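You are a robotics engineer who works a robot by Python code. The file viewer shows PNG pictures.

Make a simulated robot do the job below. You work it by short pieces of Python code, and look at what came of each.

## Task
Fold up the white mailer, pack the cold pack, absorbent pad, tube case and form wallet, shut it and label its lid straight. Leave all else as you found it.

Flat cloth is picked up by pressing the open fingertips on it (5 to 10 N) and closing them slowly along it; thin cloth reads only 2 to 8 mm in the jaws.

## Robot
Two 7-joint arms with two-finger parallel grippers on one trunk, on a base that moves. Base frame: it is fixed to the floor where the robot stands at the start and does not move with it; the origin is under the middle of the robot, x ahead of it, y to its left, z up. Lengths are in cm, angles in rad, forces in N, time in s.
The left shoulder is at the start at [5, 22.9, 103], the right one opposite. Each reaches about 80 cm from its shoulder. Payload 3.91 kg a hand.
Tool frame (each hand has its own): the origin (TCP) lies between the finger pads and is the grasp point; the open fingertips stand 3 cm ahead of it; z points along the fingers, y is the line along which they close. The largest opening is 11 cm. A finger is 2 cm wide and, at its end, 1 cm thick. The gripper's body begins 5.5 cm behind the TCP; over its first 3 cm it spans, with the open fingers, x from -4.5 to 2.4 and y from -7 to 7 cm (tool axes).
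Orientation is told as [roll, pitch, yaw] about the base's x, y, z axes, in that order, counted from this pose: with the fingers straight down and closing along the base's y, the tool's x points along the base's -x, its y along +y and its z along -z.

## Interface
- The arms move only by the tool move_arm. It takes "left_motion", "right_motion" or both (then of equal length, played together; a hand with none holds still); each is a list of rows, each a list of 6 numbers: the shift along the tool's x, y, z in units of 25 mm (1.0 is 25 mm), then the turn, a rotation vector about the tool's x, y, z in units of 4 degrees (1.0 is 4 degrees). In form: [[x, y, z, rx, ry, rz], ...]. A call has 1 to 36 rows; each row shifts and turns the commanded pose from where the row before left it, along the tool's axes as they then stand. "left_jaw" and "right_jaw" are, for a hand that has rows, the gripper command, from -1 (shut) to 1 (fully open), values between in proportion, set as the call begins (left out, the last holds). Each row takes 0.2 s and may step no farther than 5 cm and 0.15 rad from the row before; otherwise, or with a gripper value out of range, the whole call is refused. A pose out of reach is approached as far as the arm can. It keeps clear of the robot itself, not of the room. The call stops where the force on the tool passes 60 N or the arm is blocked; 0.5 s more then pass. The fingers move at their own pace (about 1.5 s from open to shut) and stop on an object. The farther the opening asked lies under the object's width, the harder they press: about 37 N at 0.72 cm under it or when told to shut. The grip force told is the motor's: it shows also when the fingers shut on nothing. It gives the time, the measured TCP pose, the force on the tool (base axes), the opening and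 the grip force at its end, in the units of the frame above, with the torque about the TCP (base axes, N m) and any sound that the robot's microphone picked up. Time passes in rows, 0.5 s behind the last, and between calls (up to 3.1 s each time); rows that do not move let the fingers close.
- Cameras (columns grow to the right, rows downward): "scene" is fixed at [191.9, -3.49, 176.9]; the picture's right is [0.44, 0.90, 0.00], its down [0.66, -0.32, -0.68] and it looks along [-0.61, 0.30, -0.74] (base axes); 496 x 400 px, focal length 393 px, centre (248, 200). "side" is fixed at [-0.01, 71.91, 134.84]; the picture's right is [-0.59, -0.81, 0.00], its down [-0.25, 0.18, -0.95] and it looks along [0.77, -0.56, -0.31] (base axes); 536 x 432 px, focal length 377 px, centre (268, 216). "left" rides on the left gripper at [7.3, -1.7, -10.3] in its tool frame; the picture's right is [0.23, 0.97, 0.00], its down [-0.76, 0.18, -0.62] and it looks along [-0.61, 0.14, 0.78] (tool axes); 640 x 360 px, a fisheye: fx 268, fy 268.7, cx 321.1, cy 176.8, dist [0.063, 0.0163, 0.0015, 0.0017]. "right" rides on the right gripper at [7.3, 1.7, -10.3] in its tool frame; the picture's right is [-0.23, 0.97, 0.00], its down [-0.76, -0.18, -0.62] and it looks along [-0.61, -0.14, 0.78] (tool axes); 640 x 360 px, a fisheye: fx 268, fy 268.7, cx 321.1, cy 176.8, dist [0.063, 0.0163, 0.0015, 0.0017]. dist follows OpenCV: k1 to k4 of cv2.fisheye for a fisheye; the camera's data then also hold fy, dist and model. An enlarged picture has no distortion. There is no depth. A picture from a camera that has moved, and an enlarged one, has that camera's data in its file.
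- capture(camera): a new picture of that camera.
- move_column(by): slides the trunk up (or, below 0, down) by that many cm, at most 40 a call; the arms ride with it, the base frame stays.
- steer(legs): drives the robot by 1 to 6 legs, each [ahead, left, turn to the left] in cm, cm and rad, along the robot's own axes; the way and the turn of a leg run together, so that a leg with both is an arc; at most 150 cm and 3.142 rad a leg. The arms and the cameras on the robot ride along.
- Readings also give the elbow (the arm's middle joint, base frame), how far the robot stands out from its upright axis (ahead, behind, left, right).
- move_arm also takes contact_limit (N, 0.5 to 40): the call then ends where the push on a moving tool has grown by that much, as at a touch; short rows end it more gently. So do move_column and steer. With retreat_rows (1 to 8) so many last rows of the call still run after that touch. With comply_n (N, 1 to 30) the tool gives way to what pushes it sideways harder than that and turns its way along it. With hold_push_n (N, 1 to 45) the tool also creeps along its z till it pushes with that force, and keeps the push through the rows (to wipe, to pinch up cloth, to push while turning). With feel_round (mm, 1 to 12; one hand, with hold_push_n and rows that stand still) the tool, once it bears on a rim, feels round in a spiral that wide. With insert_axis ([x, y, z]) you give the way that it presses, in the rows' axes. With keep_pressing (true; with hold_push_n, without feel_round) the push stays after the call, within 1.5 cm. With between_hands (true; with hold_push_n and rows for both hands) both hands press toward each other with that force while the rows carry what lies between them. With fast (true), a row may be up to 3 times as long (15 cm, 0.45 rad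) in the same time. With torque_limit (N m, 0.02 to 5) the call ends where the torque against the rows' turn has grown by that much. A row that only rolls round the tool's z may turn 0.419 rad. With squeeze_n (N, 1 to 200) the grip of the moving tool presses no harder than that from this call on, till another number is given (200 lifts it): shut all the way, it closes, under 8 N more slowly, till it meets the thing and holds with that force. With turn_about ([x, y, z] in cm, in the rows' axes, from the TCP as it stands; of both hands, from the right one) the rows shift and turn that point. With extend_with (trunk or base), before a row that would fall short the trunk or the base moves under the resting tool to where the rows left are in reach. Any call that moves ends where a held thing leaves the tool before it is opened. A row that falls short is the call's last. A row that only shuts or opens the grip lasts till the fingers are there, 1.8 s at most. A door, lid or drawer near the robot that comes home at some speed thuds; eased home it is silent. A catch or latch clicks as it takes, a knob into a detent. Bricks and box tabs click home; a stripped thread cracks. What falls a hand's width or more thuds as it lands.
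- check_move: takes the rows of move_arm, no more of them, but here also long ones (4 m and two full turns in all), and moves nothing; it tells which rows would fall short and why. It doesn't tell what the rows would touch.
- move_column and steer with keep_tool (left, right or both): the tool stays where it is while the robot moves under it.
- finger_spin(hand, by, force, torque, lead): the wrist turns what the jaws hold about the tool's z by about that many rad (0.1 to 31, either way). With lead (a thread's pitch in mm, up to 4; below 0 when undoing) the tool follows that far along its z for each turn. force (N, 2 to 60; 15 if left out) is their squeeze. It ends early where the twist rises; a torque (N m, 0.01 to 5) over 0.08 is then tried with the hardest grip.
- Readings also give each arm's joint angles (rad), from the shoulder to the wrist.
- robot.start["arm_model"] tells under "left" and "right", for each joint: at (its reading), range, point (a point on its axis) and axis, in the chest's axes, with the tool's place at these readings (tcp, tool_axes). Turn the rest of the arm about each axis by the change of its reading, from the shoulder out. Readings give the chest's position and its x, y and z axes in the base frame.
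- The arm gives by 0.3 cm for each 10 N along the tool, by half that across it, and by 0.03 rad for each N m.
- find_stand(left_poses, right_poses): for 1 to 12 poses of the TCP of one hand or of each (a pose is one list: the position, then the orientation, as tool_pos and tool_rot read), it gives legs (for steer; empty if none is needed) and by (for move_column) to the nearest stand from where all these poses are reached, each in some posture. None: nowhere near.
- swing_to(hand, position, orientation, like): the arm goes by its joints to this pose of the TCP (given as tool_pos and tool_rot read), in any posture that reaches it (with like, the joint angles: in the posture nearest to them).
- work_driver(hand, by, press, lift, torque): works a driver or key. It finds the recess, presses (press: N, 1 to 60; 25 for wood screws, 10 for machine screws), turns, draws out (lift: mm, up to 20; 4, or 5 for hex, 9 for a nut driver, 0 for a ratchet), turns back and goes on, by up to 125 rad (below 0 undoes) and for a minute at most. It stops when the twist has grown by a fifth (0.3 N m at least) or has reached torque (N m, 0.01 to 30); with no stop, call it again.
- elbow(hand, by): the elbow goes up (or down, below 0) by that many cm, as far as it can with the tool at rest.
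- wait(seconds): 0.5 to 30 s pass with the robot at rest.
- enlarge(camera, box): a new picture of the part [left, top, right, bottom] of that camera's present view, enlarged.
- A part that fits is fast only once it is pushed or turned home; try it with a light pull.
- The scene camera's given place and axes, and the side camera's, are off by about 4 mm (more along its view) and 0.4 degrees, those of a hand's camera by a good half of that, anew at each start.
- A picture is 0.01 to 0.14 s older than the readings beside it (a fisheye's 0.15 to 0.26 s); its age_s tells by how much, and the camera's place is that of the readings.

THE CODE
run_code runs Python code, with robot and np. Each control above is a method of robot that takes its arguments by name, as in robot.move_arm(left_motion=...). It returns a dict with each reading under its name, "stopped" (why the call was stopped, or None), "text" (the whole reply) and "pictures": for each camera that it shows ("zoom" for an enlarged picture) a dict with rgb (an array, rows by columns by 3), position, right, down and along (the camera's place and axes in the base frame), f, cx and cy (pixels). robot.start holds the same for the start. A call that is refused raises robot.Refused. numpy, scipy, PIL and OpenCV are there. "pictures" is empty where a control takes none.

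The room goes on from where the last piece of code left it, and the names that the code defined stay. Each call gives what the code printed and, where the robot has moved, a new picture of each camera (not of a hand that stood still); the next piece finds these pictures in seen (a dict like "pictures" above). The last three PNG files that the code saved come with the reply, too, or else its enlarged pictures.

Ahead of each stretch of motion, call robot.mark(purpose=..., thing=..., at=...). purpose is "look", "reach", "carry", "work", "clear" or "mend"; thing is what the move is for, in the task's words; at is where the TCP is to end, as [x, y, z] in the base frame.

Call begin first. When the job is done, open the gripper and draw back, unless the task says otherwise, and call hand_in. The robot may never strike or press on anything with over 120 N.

Request:
begin()

```text
The code runs in /workdir/runs/start0.
time_s: 0.0
left_tool_pos: [45.38, 32.62, 100.41]
left_tool_rot: [0.001, -0.001, 0.001]
left_ft_force: [0.0, -0.2, 2.0]
left_torque: [0.03, 0.03, 0.0]
left_grip_width: 11.03
left_grip_force: 0.0
left_joint angles: [1.73, 1.0, -1.26, 1.635, -1.447, 2.005, -2.466]
left_elbow: [23.03, 48.03, 106.62]
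right_tool_pos: [34.13, -8.64, 107.29]
right_tool_rot: [0.0, 0.001, 0.003]
right_ft_force: [0.1, -0.1, 0.5]
right_torque: [0.02, 0.01, 0.02]
right_grip_width: 11.02
right_grip_force: 0.0
right_joint angles: [1.888, 0.469, -1.145, 1.848, -1.1, 2.011, -1.593]
right_elbow: [31.73, -35.39, 112.67]
trunk travel left (down, up): [-25.0, 25.3]
robot x, y, heading: [0.03, -0.04, 0.001]
stands out: [50.2, 29.5, 54.7, 41.9]
chest position: [-0.06, 0.02, 103.12]
chest axes: [[1.0, 0.0, 0.0], [0.0, 1.0, 0.0], [0.0, 0.0, 1.0]]
at 0 s; pictures: scene, right, left, side
```

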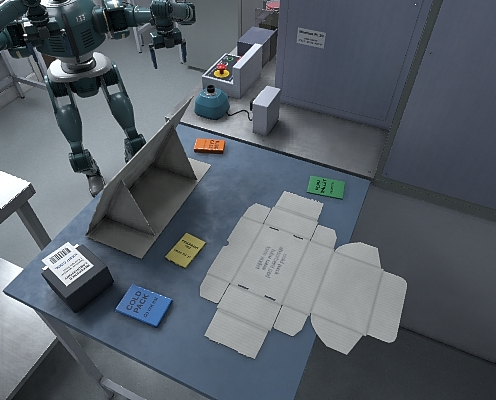

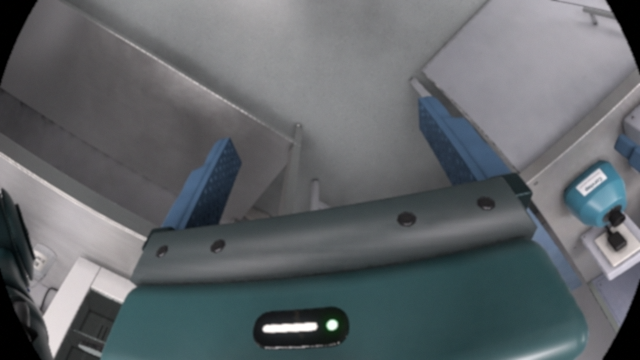

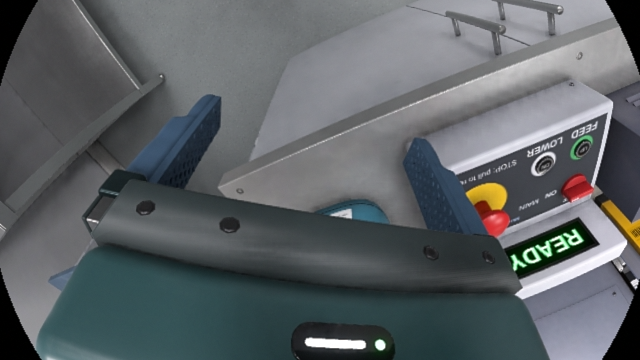

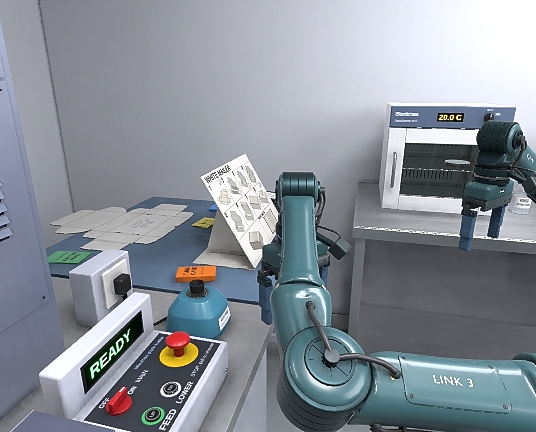

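```python
from PIL import Image
import json
print(robot.start.keys())
def sv(p,name,scale=1):
    im=Image.fromarray(p['rgb'] if isinstance(p,dict) else p)
    if scale!=1: im=im.resize((int(im.width*scale),int(im.height*scale)),Image.LANCZOS)
    im.save(name)
r=robot.enlarge(camera='side',box=[195,145,295,275]); sv(r['pictures']['zoom'],'a.png')
print(r['text'])
print({k:v for k,v in r['pictures']['zoom'].items() if k!='rgb'}, r['pictures']['zoom']['rgb'].shape)
r=robot.enlarge(camera='scene',box=[190,180,420,370]); sv(r['pictures']['zoom'],'b.png')
r=robot.enlarge(camera='scene',box=[20,200,220,340]); sv(r['pictures']['zoom'],'c.png')
print(json.dumps(robot.start['arm_model'],default=str))
```

```text
dict_keys(['stopped', 'text', 'time_s', 'left_tool_pos', 'left_tool_rot', 'left_ft_force', 'left_torque', 'left_grip_width', 'left_grip_force', 'left_joint angles', 'left_elbow', 'right_tool_pos', 'right_tool_rot', 'right_ft_force', 'right_torque', 'right_grip_width', 'right_grip_force', 'right_joint angles', 'right_elbow', 'trunk travel left (down, up)', 'robot x, y, heading', 'stands out', 'chest position', 'chest axes', 'pictures', 'arm_model'])
3.32 times; it has an f, cx and cy of its own
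{'position': array([-1.0000e-02,  7.1910e+01,  1.3484e+02]), 'right': array([-0.5929, -0.8053,  0.    ]), 'down': array([-0.2497,  0.1839, -0.9507]), 'along': array([ 0.7656, -0.5637, -0.3101]), 'f': 1253.9, 'cx': 344.4, 'cy': 235.9, 'age_s': 0.04} (432, 536, 3)
{"left": {"at": [1.73049, 1.00077, -1.26083, 1.63485, -1.44618, 2.00608, -2.46598], "range": [[-1.15192, 2.96706], [-0.40143, 2.56563], [-2.56563, 2.56563], [0.03491, 2.51327], [-2.86234, 2.86234], [-2.00713, 2.00713], [-3.00197, 3.00197]], "point": [[5.0, 16.46, 0.0], [5.0, 22.9, 0.0], [9.95, 30.73, 0.8], [23.0, 47.97, 3.52], [30.95, 44.15, 7.79], [45.39, 32.59, 16.41], [45.39, 32.59, 10.91]], "axis": [[0.0, -1.0, 0.0], [-0.1589, 0.0, 0.9873], [-0.5327, -0.8419, -0.0858], [0.4049, -0.1646, -0.8994], [-0.7076, 0.5667, -0.4222], [0.625, 0.7806, 0.0004], [-0.0006, 0.0001, 1.0]], "slides": [false, false, false, false, false, false, false], "tcp": [45.4, 32.59, -2.59], "tool_axes": [[-1.0, -0.0005, -0.0006], [-0.0005, 1.0, -0.0001], [0.0006, -0.0001, -1.0]]}, "right": {"at": [1.8888, 0.46914, -1.14459, 1.84813, -1.09956, 2.00992, -1.59349], "range": [[-1.15192, 2.96706], [-0.40143, 2.56563], [-2.56563, 2.56563], [0.03491, 2.51327], [-2.86234, 2.86234], [-2.00713, 2.00713], [-3.00197, 3.00197]], "point": [[5.0, -16.46, 0.0], [5.0, -22.9, 0.0], [12.88, -27.1, 2.59], [31.79, -35.29, 9.69], [33.75, -27.03, 14.59], [34.15, -8.57, 23.26], [34.15, -8.57, 17.76]], "axis": [[0.0, -1.0, 0.0], [0.3126, 0.0, -0.9499], [0.8473, -0.4521, 0.2788], [-0.4622, -0.3688, 0.8064], [0.0197, 0.9049, 0.4251], [-0.9998, 0.0218, -0.0001], [0.0001, 0.0, -1.0]], "slides": [false, false, false, false, false, false, false], "tcp": [34.15, -8.57, 4.26], "tool_axes": [[-1.0, -0.0009, -0.0001], [-0.0009, 1.0, 0.0], [0.0001, 0.0, -1.0]]}}
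at 0 s; pictures: a.png, b.png, c.png
```

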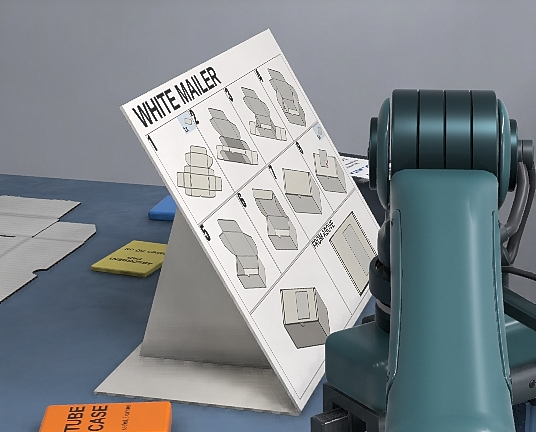

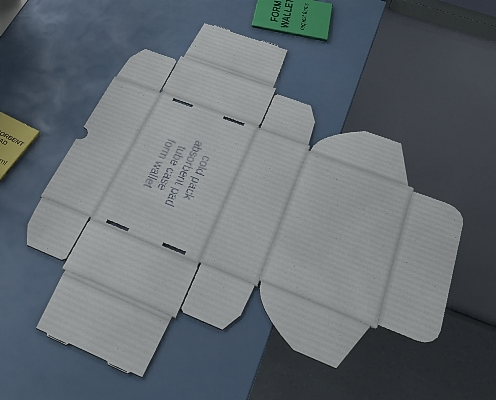

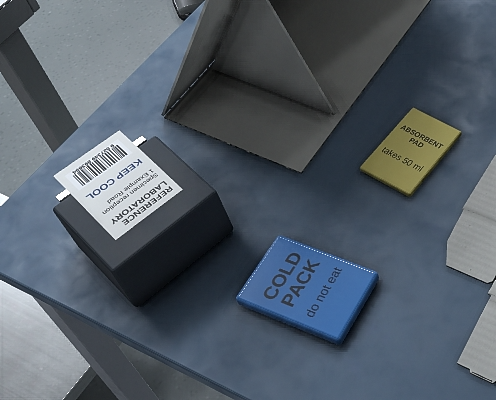

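```python
import cv2
r=robot.enlarge(camera='side',box=[203,150,285,240]); sv(r['pictures']['zoom'],'a.png',2)
r=robot.enlarge(camera='side',box=[215,190,290,272]); sv(r['pictures']['zoom'],'b.png',2)
S=robot.start['pictures']
for k in S: print(k,{a:b for a,b in S[k].items() if a!='rgb'})
sv(S['scene'],'c.png',2.5)
```

```text
scene {'position': array([191.9 ,  -3.49, 176.9 ]), 'right': array([0.438, 0.899, 0.   ]), 'down': array([ 0.6608, -0.322 , -0.678 ]), 'along': array([-0.6095,  0.2969, -0.7351]), 'f': 393.1, 'cx': 248.0, 'cy': 200.0, 'age_s': 0.042}
right {'position': array([ 26.81,  -6.81, 117.42]), 'right': array([ 2.266e-01,  9.740e-01, -6.000e-04]), 'down': array([ 0.7621, -0.1769,  0.6229]), 'along': array([ 0.6066, -0.1416, -0.7823]), 'f': 268.0, 'cx': 321.1, 'cy': 176.8, 'fy': 268.7, 'dist': array([0.063 , 0.0163, 0.0015, 0.0017]), 'model': 'fisheye', 'age_s': 0.232}
left {'position': array([ 38.1 ,  30.9 , 110.54]), 'right': array([-2.277e-01,  9.737e-01, -2.000e-04]), 'down': array([0.7611, 0.178 , 0.6237]), 'along': array([ 0.6073,  0.1419, -0.7817]), 'f': 268.0, 'cx': 321.1, 'cy': 176.8, 'fy': 268.7, 'dist': array([0.063 , 0.0163, 0.0015, 0.0017]), 'model': 'fisheye', 'age_s': 0.243}
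side {'position': array([-1.0000e-02,  7.1910e+01,  1.3484e+02]), 'right': array([-0.5929, -0.8053,  0.    ]), 'down': array([-0.2497,  0.1839, -0.9507]), 'along': array([ 0.7656, -0.5637, -0.3101]), 'f': 377.3, 'cx': 268.0, 'cy': 216.0, 'age_s': 0.04}
at 0 s; pictures: a.png, b.png, c.png
```

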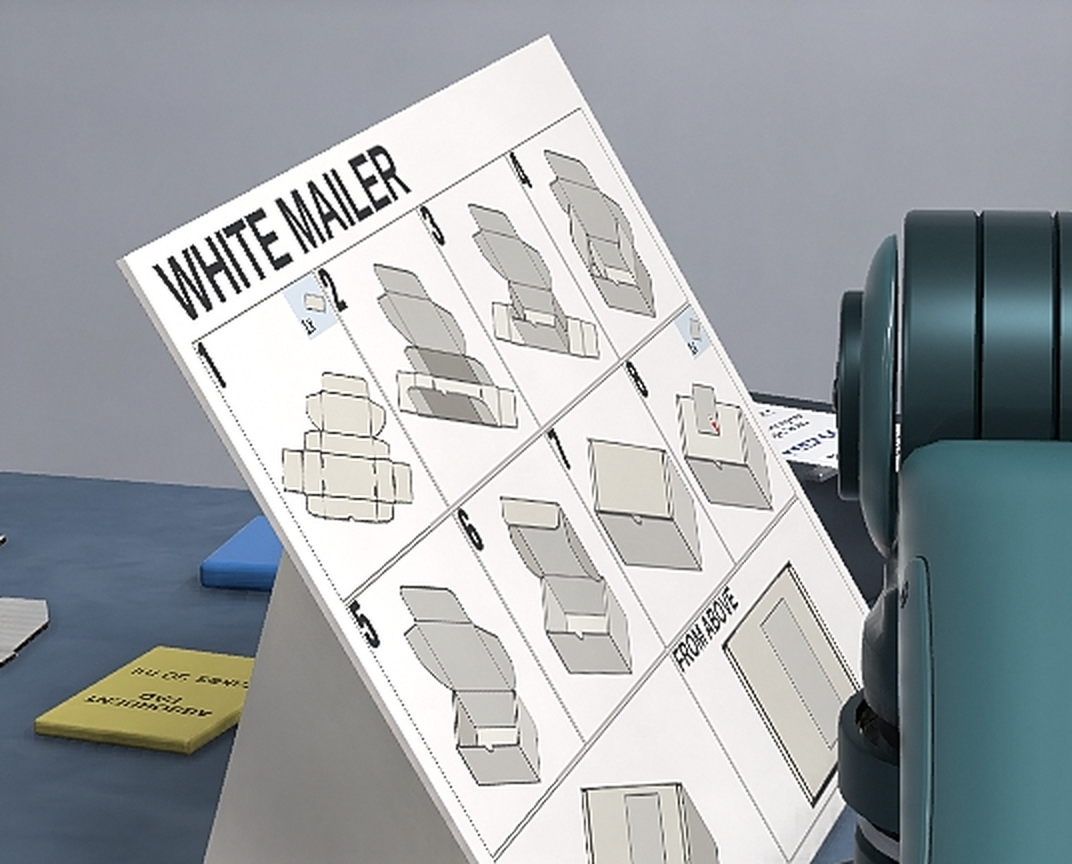

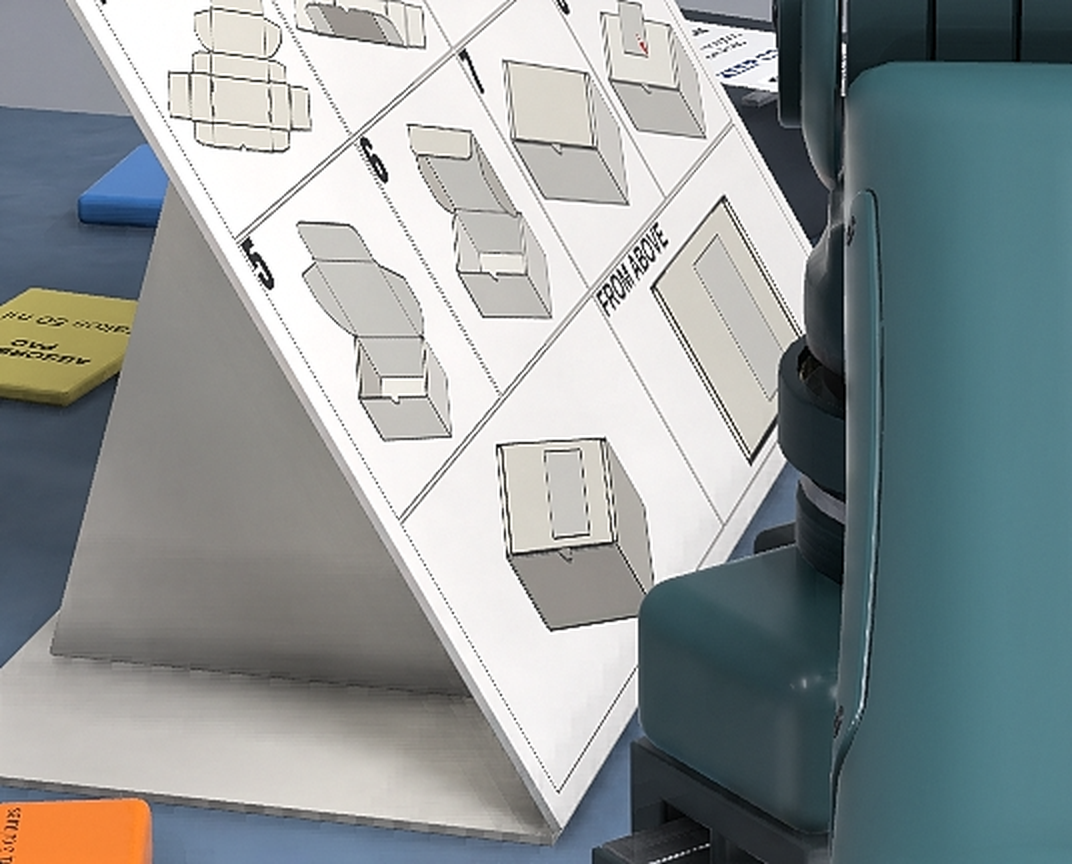

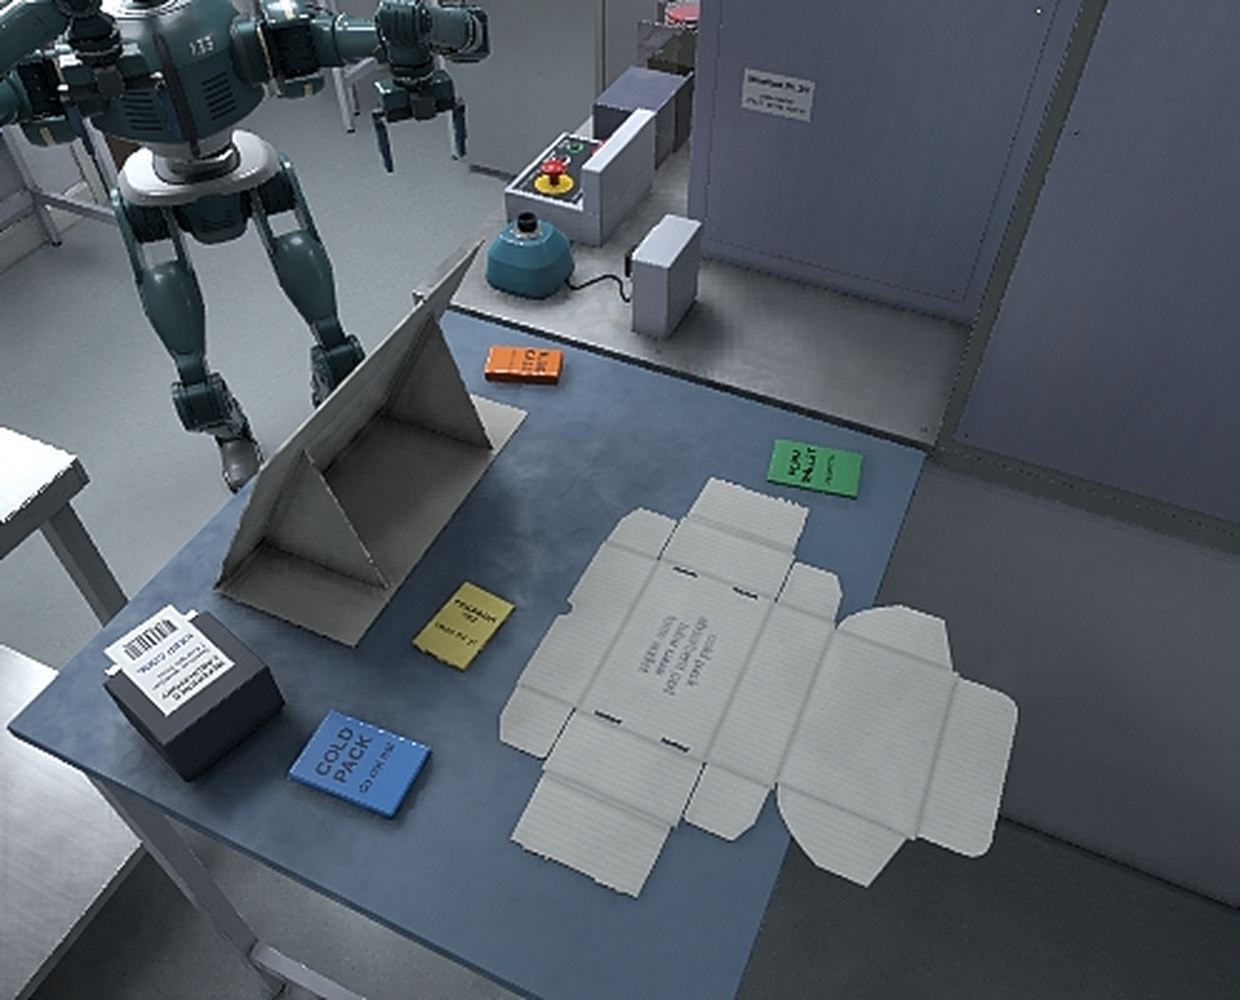

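```python
def ray(c,u,v):
    if c.get('model')=='fisheye':
        K=np.array([[c['f'],0,c['cx']],[0,c['fy'],c['cy']],[0,0,1.]])
        x=(u-c['cx'])/c['f']; y=(v-c['cy'])/c['fy']; td=np.hypot(x,y); k=c['dist']; t=td
        for _ in range(30):
            f=t*(1+k[0]*t**2+k[1]*t**4+k[2]*t**6+k[3]*t**8)-td
            df=1+3*k[0]*t**2+5*k[1]*t**4+7*k[2]*t**6+9*k[3]*t**8
            t-=f/df
        s=np.sin(t)/max(td,1e-9)
        d=x*s*np.array(c['right'])+y*s*np.array(c['down'])+np.cos(t)*np.array(c['along'])
    else:
        d=(u-c['cx'])/c['f']*np.array(c['right'])+(v-c['cy'])/c['f']*np.array(c['down'])+np.array(c['along'])
    return np.array(c['position'],float),d/np.linalg.norm(d)
def onz(c,u,v,z):
    o,d=ray(c,u,v); return o+d*(z-o[2])/d[2]
def proj(c,P):
    P=np.atleast_2d(np.array(P,float))-np.array(c['position'])
    x=P@np.array(c['right']);y=P@np.array(c['down']);z=P@np.array(c['along'])
    if c.get('model')=='fisheye':
        r=np.hypot(x,y);t=np.arctan2(r,z);k=c['dist'];td=t*(1+k[0]*t**2+k[1]*t**4+k[2]*t**6+k[3]*t**8)
        return np.stack([c['cx']+c['f']*td*x/np.maximum(r,1e-9),c['cy']+c['fy']*td*y/np.maximum(r,1e-9)],1)
    return np.stack([c['cx']+c['f']*x/z,c['cy']+c['f']*y/z],1)
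def tri(*obs):
    A=np.zeros((3,3));b=np.zeros(3);R=[]
    for c,u,v in obs:
        o,d=ray(c,u,v);M=np.eye(3)-np.outer(d,d);A+=M;b+=M@o;R.append((o,M))
    p=np.linalg.solve(A,b)
    return p,[round(float(np.linalg.norm(M@(p-o))),2) for o,M in R]
def zoom(cam,box,name=None,scale=2):
    z=robot.enlarge(camera=cam,box=list(box))['pictures']['zoom']
    z=dict(z)
    if scale!=1:
        z['rgb']=np.array(Image.fromarray(z['rgb']).resize((z['rgb'].shape[1]*scale,z['rgb'].shape[0]*scale),Image.BICUBIC))
        z['f']*=scale; z['cx']=(z['cx']+.5)*scale-.5; z['cy']=(z['cy']+.5)*scale-.5
    if name: sv(z,name)
    return z
np.set_printoptions(precision=2,suppress=True,linewidth=160)
z1=zoom('side',[40,185,140,275],'a.png')
z2=zoom('side',[130,190,230,290],'b.png')
z3=zoom('scene',[170,115,360,250],'c.png')
```

```text
at 0 s; pictures: a.png, b.png, c.png
```

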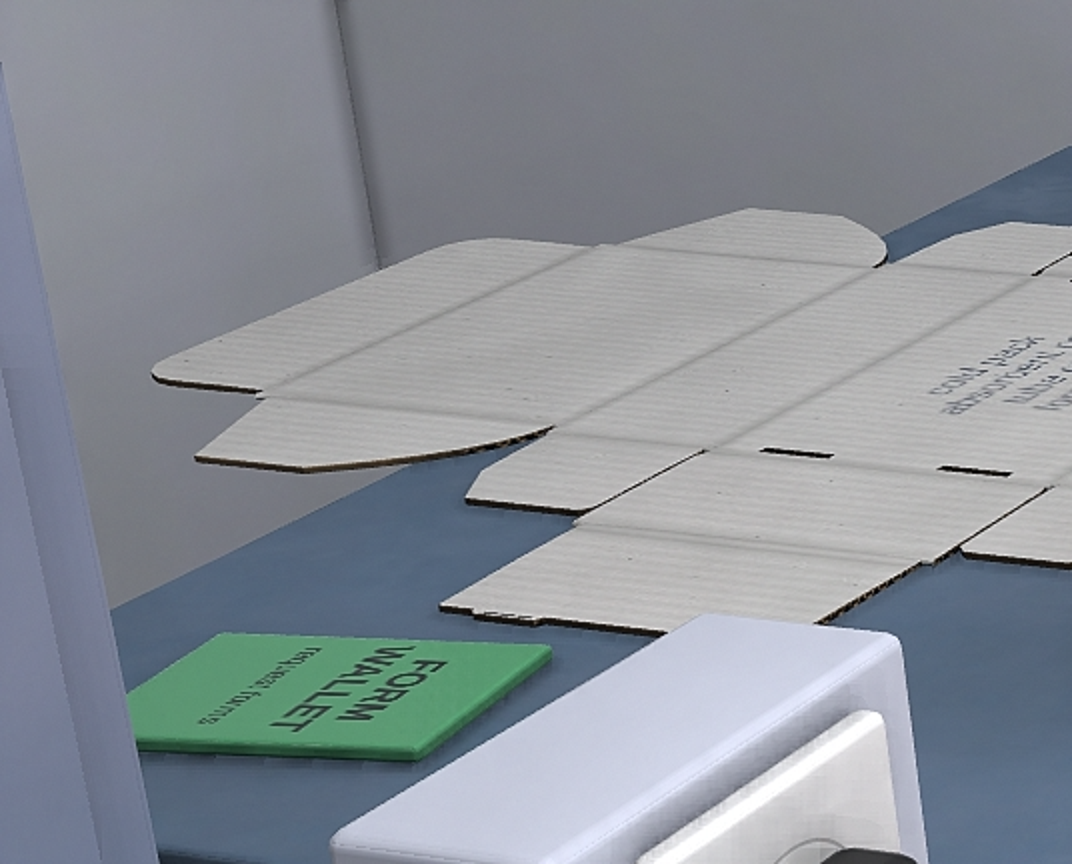

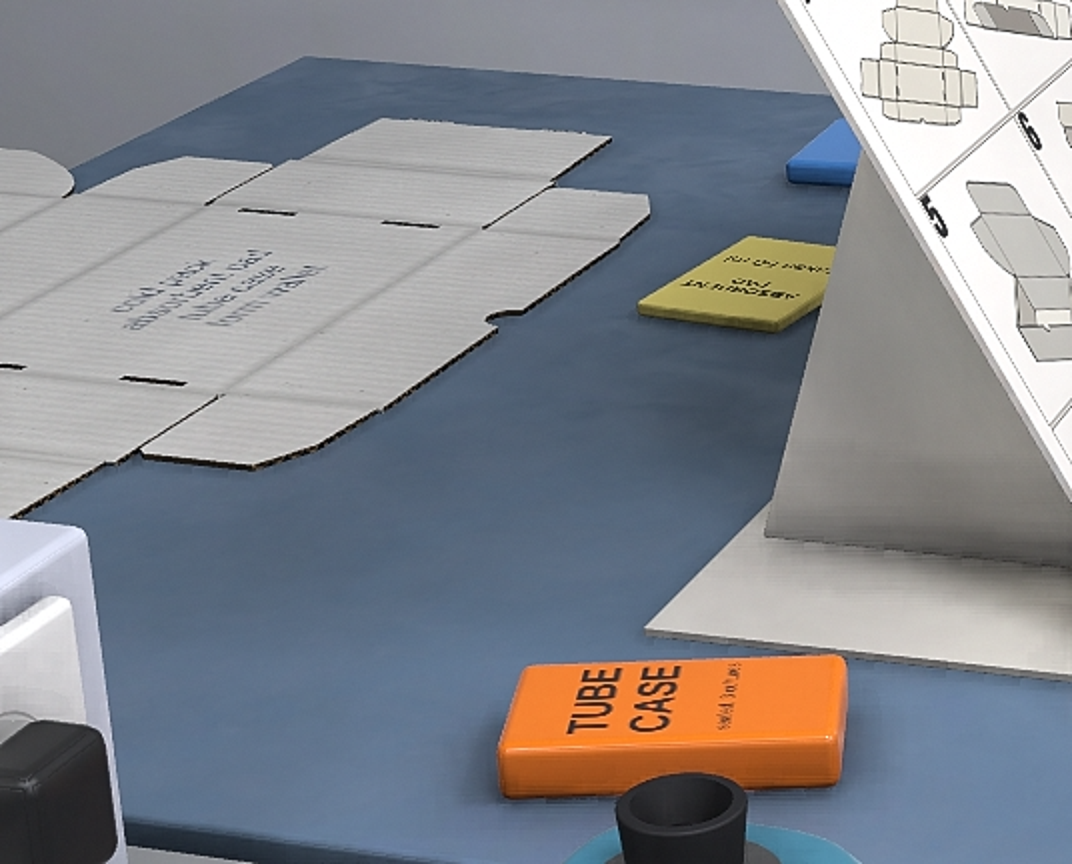

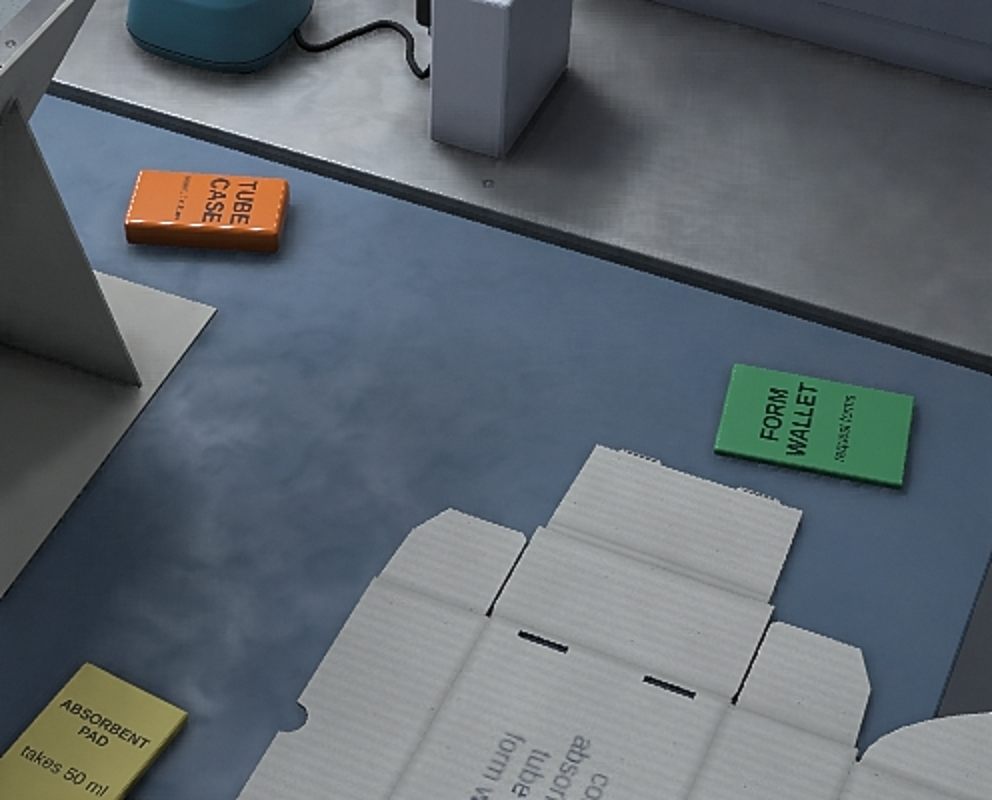

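```python
pairs={'slotBL_out':((z1,762,450),(z3,695,694)),
'slotBL_in':((z1,833,455),(z3,644,679)),
'slotFL_b':((z1,939,467),(z3,567,649)),
'slotFL_f':((z1,1011,473),(z3,519,634)),
'innerLcornerB':((z1,440,604),(z3,802,510)),
'wallet1':((z1,219,633),(z3,903,484)),
'wallet2':((z1,551,645),(z3,715,450)),
'wallet3':((z1,416,750),(z3,735,364)),
'boardbase':((z2,645,628),(z3,216,309)),
'earFL':((z2,254,464),(z3,450,508)),
'padc':((z2,639,304),(z3,188,716)),
'padc2':((z2,778,319),(z3,86,662)),
}
for k,v in pairs.items(): print(k,*tri(*v))
```

```text
slotBL_out [137.5   40.65  86.58] [0.09, 0.09]
slotBL_in [135.37  38.64  86.58] [0.07, 0.07]
slotFL_b [131.68  35.82  86.59] [0.06, 0.06]
slotFL_f [129.53  33.88  86.57] [0.02, 0.02]
innerLcornerB [128.54  53.62  86.51] [0.16, 0.16]
wallet1 [129.56  60.14  86.73] [0.19, 0.19]
wallet2 [122.18  51.46  86.68] [0.14, 0.14]
wallet3 [116.18  56.69  86.58] [0.16, 0.16]
boardbase [96.71 28.89 86.38] [0.04, 0.04]
earFL [119.23  34.69  86.52] [0.02, 0.02]
padc [126.79  14.83  86.81] [0.12, 0.12]
padc2 [120.96  11.06  86.96] [0.17, 0.17]
at 0 s; pictures: none, as the robot has not moved
```

```python
def ortho(cams,o,ex,ey,w,h,res,z):
    # image: columns along ex, rows along -ey ; o = lower-left corner
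    W=int(w*res);H=int(h*res)
    uu,vv=np.meshgrid(np.arange(W)/res,(H-1-np.arange(H))/res)
    P=np.stack([o[0]+uu*ex[0]+vv*ey[0],o[1]+uu*ex[1]+vv*ey[1],np.full_like(uu,z)],-1).reshape(-1,3)
    out=np.zeros((H,W,3),np.uint8)
    for c in cams:
        q=proj(c,P).reshape(H,W,2).astype(np.float32)
        front=((P-np.array(c['position']))@np.array(c['along'])).reshape(H,W)>0
        im=cv2.remap(c['rgb'],q[...,0],q[...,1],cv2.INTER_CUBIC)
        m=(q[...,0]>1)&(q[...,1]>1)&(q[...,0]<c['rgb'].shape[1]-2)&(q[...,1]<c['rgb'].shape[0]-2)&front
        out[m]=im[m]
    return out
def grid(im,o,res,step=10,lab=True):
    im=np.ascontiguousarray(im.copy());H,W=im.shape[:2]
    for x in np.arange(np.ceil(o[0]/step)*step,o[0]+W/res,step):
        u=int(round((x-o[0])*res));ov=im.copy();cv2.line(ov,(u,0),(u,H),(255,255,0),1);im=cv2.addWeighted(ov,.35,im,.65,0);cv2.putText(im,'%g'%x,(u+2,12),0,.4,(255,255,0))
    for y in np.arange(np.ceil(o[1]/step)*step,o[1]+H/res,step):
        v=int(round(H-1-(y-o[1])*res));ov=im.copy();cv2.line(ov,(0,v),(W,v),(255,255,0),1);im=cv2.addWeighted(ov,.35,im,.65,0);cv2.putText(im,'%g'%y,(2,v-2),0,.4,(255,255,0))
    return im
tiles=[S['scene']]
for x in range(0,496,110):
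    for y in range(90,400,85):
        x0=min(x,496-124);y0=min(y,300)
        tiles.append(zoom('scene',[x0,y0,x0+124,y0+100],None,1))
im=ortho(tiles,(40,-70),(1,0),(0,1),160,170,7,86.4)
sv(grid(im,(40,-70),7),'a.png')
```

```text
at 0 s; pictures: a.png
```

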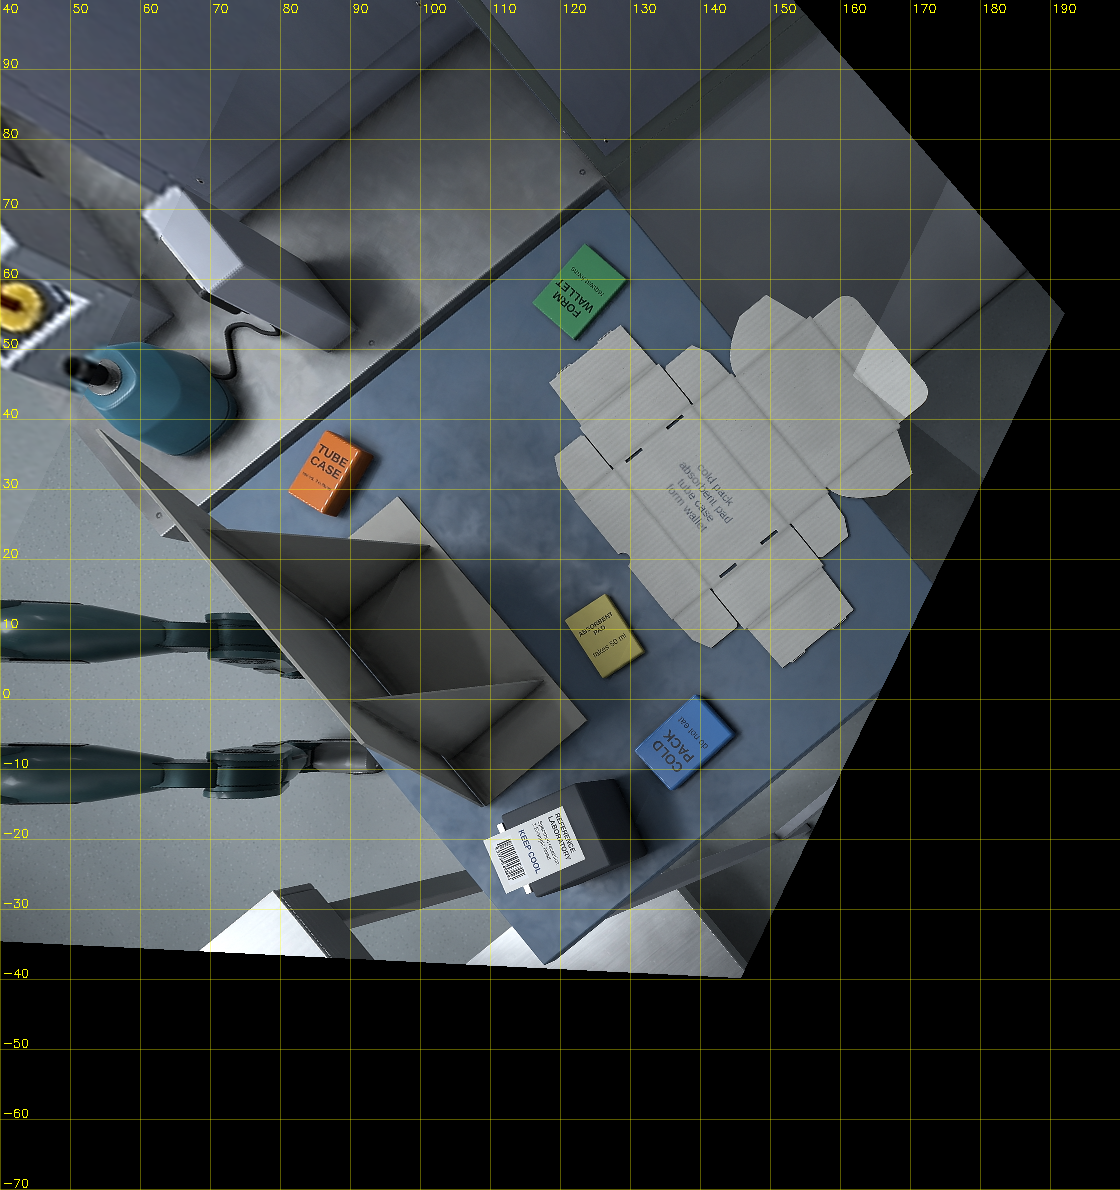

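```python
sv(S['side'],'a.png',2.2)
sv(S['right'],'b.png',2)
im=ortho([S['scene']],(-250,-200),(1,0),(0,1),550,500,2,0)
sv(grid(im,(-250,-200),2,50),'c.png')
```

```text
at 0 s; pictures: a.png, b.png, c.png
```

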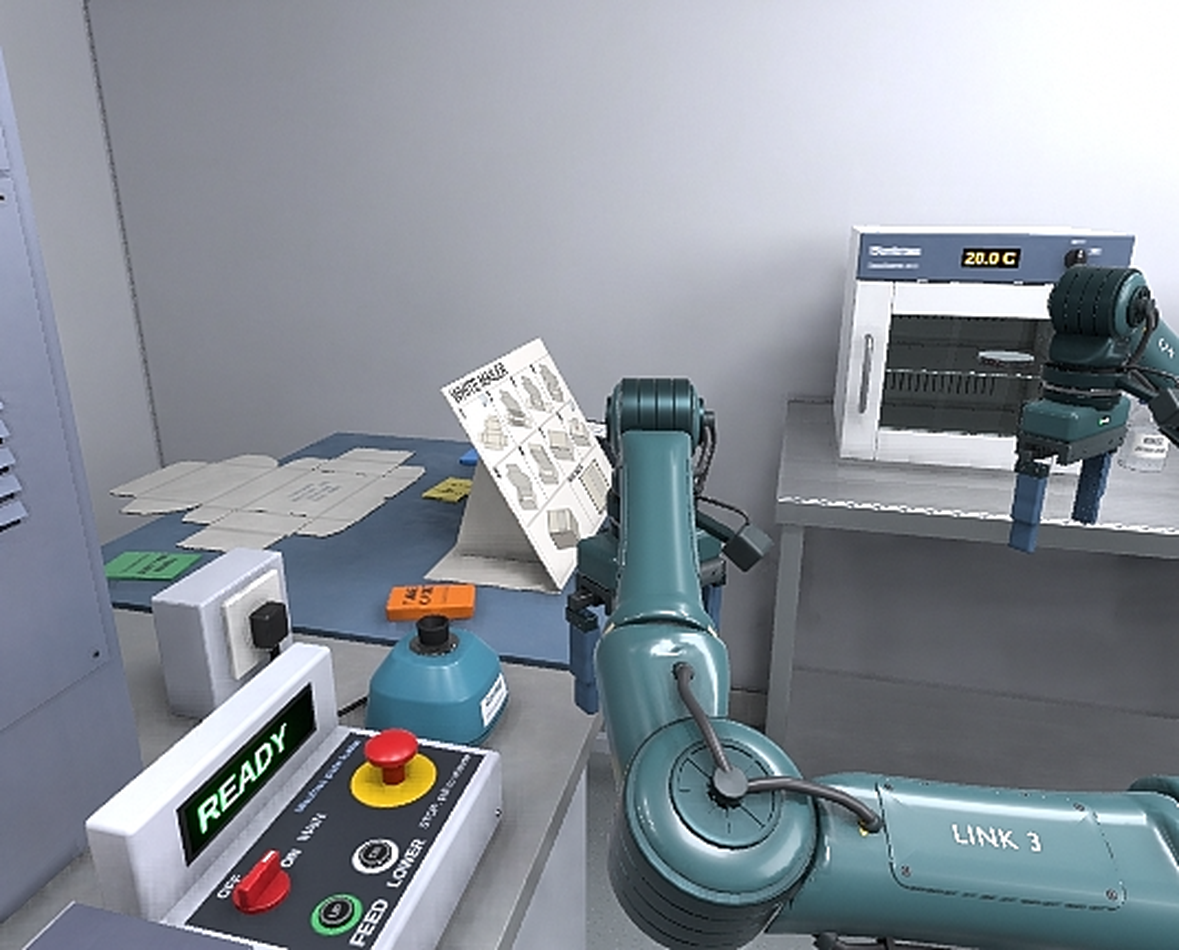

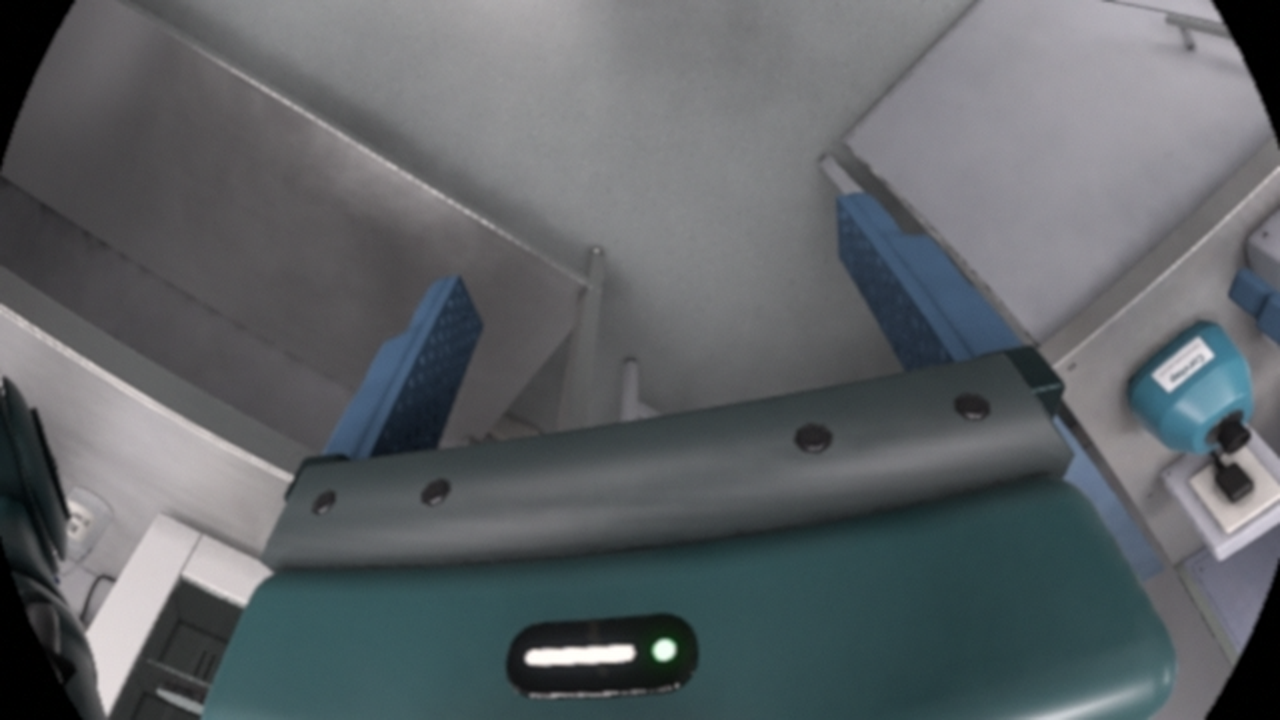

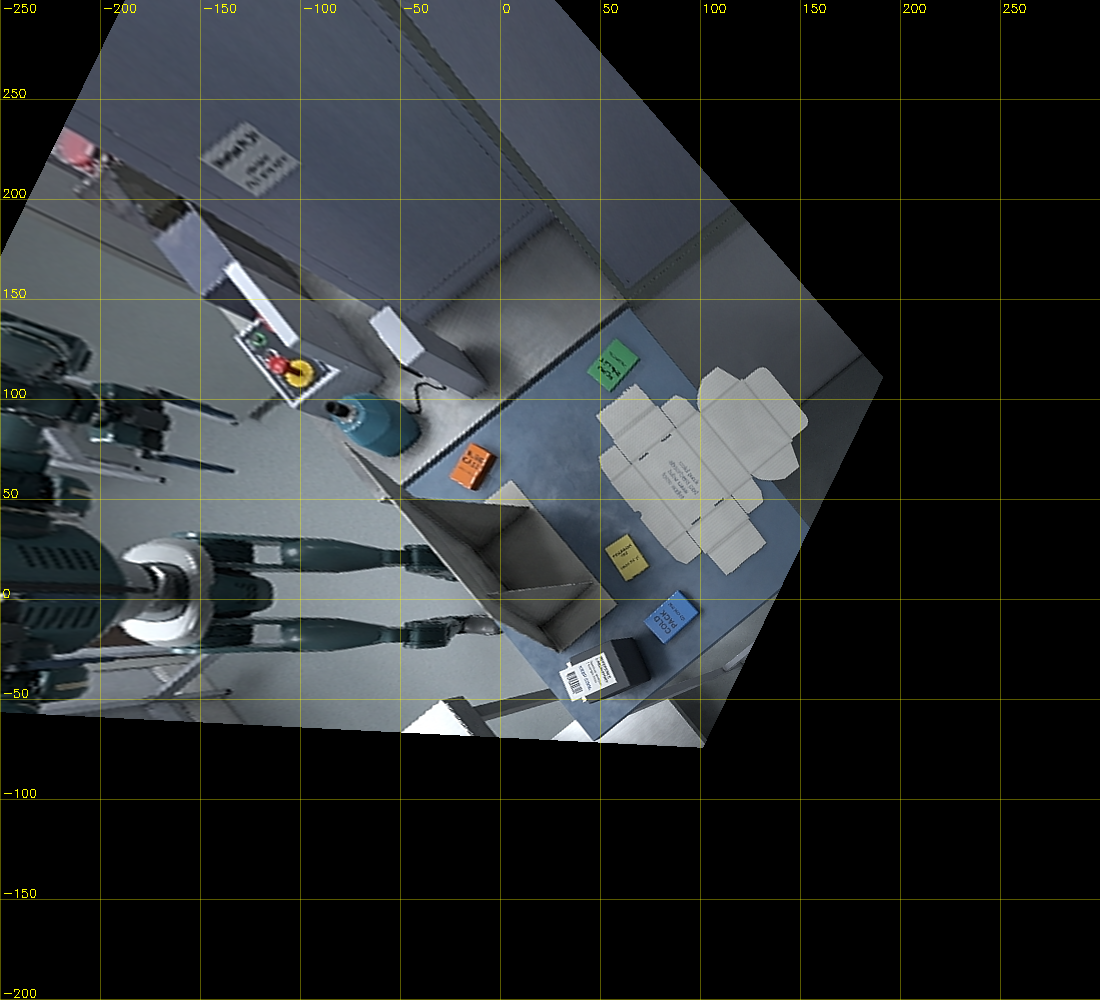

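```python
ph=np.radians(38.0)
EA=np.array([np.cos(ph),np.sin(ph),0]);EL=np.array([-np.sin(ph),np.cos(ph),0])
def TC(p): p=np.array(p,float);return np.array([p@EA,p@EL,p[2]])
sc,sd=S['scene'],S['side']
print('table corners',[TC(onz(sc,*q,86.2)) for q in [(3.5,291),(369.5,180),(176,124)]], TC(onz(sd,335/2.2,433/2.2,86.2)))
print('incub table',tri((sc,29,181),(sd,778/2.2,497/2.2)))
for z in (86,90): print(z,TC(onz(sd,778/2.2,497/2.2,z)),TC(onz(sd,790/2.2,401/2.2,z)),TC(onz(sc,29,181,z)))
print('wall floor',TC(onz(sd,750/2.2,692/2.2,0)),TC(onz(sd,750/2.2,692/2.2,8)))
o,d=ray(sd,130/2.2,300/2.2); print(TC(o),TC(d))
print('far wall floor',TC(onz(sc,400,328,0)),TC(onz(sc,495,364,0)))
print('board top',tri((sc,193.5,96),(sd,441/2.2,387/2.2)))
print('board top TC',TC(tri((sc,193.5,96),(sd,441/2.2,387/2.2))[0]))
print('slots',TC([137.5,40.65,86.5]),TC([129.53,33.88,86.5]))
za=zoom('scene',[250,0,496,200],'a.png')
zb=zoom('scene',[300,200,496,400],'b.png')
zc=zoom('scene',[0,0,250,200],'c.png')
```

```text
table corners [array([  69.58, -102.25,   86.2 ]), array([144.39, -20.12,  86.2 ]), array([ 70.32, -22.31,  86.2 ])] [ 147.55 -100.91   86.2 ]
incub table (array([ 82.91, -26.64,  90.38]), [0.07, 0.07])
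86 [ 49.44 -84.55  86.  ] [  51.04 -161.87   86.  ] [ 43.75 -69.55  86.  ]
90 [ 49.01 -72.99  90.  ] [  50.48 -143.97   90.  ] [ 48.39 -71.81  90.  ]
wall floor [  55.94 -158.15    0.  ] [  55.24 -145.41    8.  ]
[ 44.26  56.67 134.84] [ 0.69 -0.71 -0.09]
far wall floor [177.75 -16.56   0.  ] [218.87 -15.01   0.  ]
board top (array([ 94.37,  26.01, 112.85]), [0.21, 0.21])
board top TC [ 90.37 -37.6  112.85]
slots [133.38 -52.62  86.5 ] [122.93 -53.05  86.5 ]
at 0 s; pictures: a.png, b.png, c.png
```

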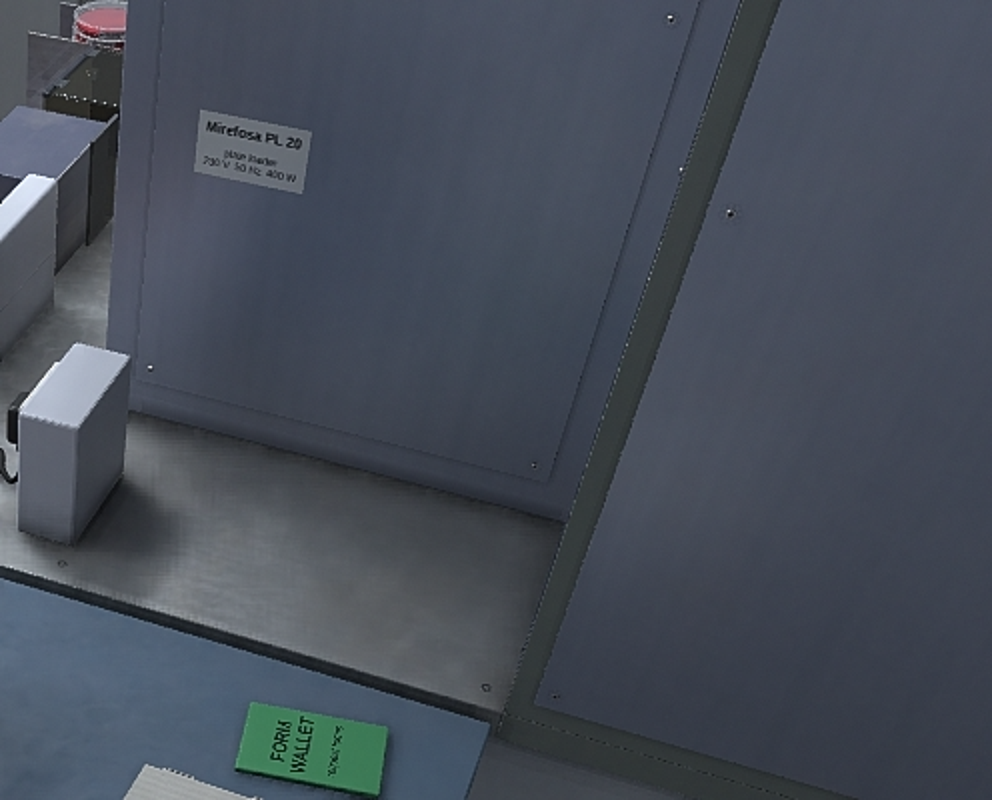

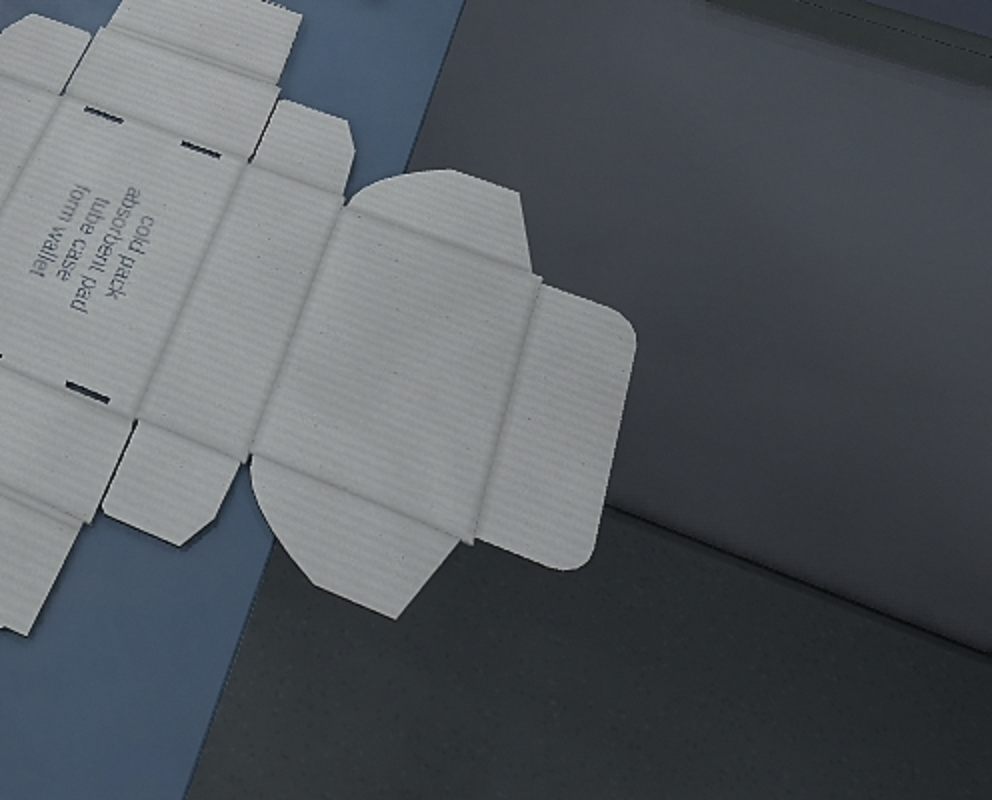

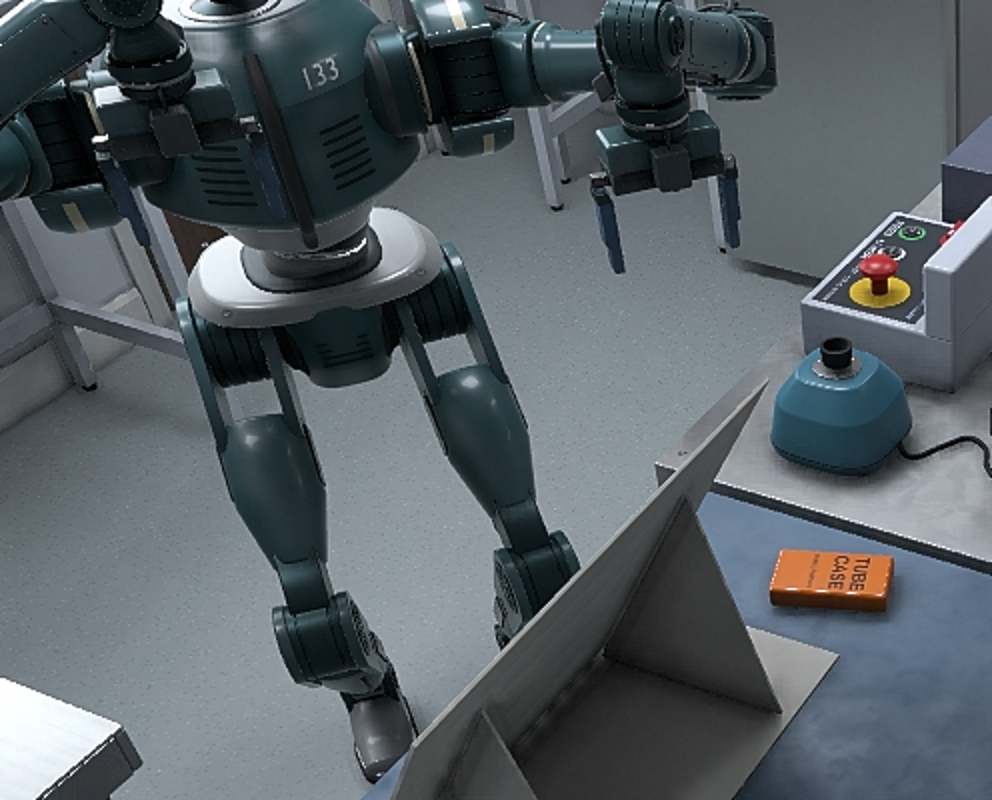

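```python
tl=[]
for x in range(190,410,70):
    for y in range(180,360,55):
        tl.append(zoom('scene',[x,y,x+83,y+67],None,1))
th=np.radians(40.0)
bx=np.array([np.cos(th),np.sin(th)]);by=np.array([-np.sin(th),np.cos(th)])
c0=np.array([140.2,28.9])
# picture: columns to the blank's right (-by), rows up = +bx
o=c0+30*by-18*bx
im=ortho(tl,o,-by,bx,60,60,20,86.55)
sv(grid(im,(-30,-18),20,5),'a.png')
# board
zb1=zoom('side',[195,145,295,275],None,2)
P1=tri((sc,193.5,96),(sd,441/2.2,387/2.2))[0]
print(TC(P1), TC(onz(zb1,540,58,P1[2])), TC(onz(zb1,603,822,86.6)))
P2=onz(zb1,540,58,P1[2]);P3=onz(zb1,603,822,86.6)
ex=(P2-P1)/np.linalg.norm(P2-P1);ey=P3-P1;ey-=ex*(ey@ex);Hh=np.linalg.norm(ey);ey/=Hh
res=28;W=int(42*res);H=int((Hh+1)*res)
uu,vv=np.meshgrid(np.arange(W)/res,np.arange(H)/res)
P=(P1+uu[...,None]*ex+vv[...,None]*ey).reshape(-1,3)
out=np.zeros((H,W,3),np.uint8)
for c in [zb1]+[zoom('side',[x,y,x+60,y+50],None,1) for x in (198,235) for y in (150,185,222)]:
    q=proj(c,P).reshape(H,W,2).astype(np.float32);i2=cv2.remap(c['rgb'],q[...,0],q[...,1],cv2.INTER_CUBIC)
    m=(q[...,0]>1)&(q[...,1]>1)&(q[...,0]<c['rgb'].shape[1]-2)&(q[...,1]<c['rgb'].shape[0]-2);out[m]=i2[m]
sv(out,'b.png')
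```

```text
Traceback (most recent call last):
  File "code8", line 5, in <module>
    tl.append(zoom('scene',[x,y,x+83,y+67],None,1))
              ~~~~^^^^^^^^^^^^^^^^^^^^^^^^^^^^^^^^
  File "code3", line 31, in zoom
    z=robot.enlarge(camera=cam,box=list(box))['pictures']['zoom']
      ~~~~~~~~~~~~~^^^^^^^^^^^^^^^^^^^^^^^^^^
Refused: 412 is not a number from 0 to 400
at 0 s; pictures: 033_zoom.png, 034_zoom.png, 035_zoom.png
```

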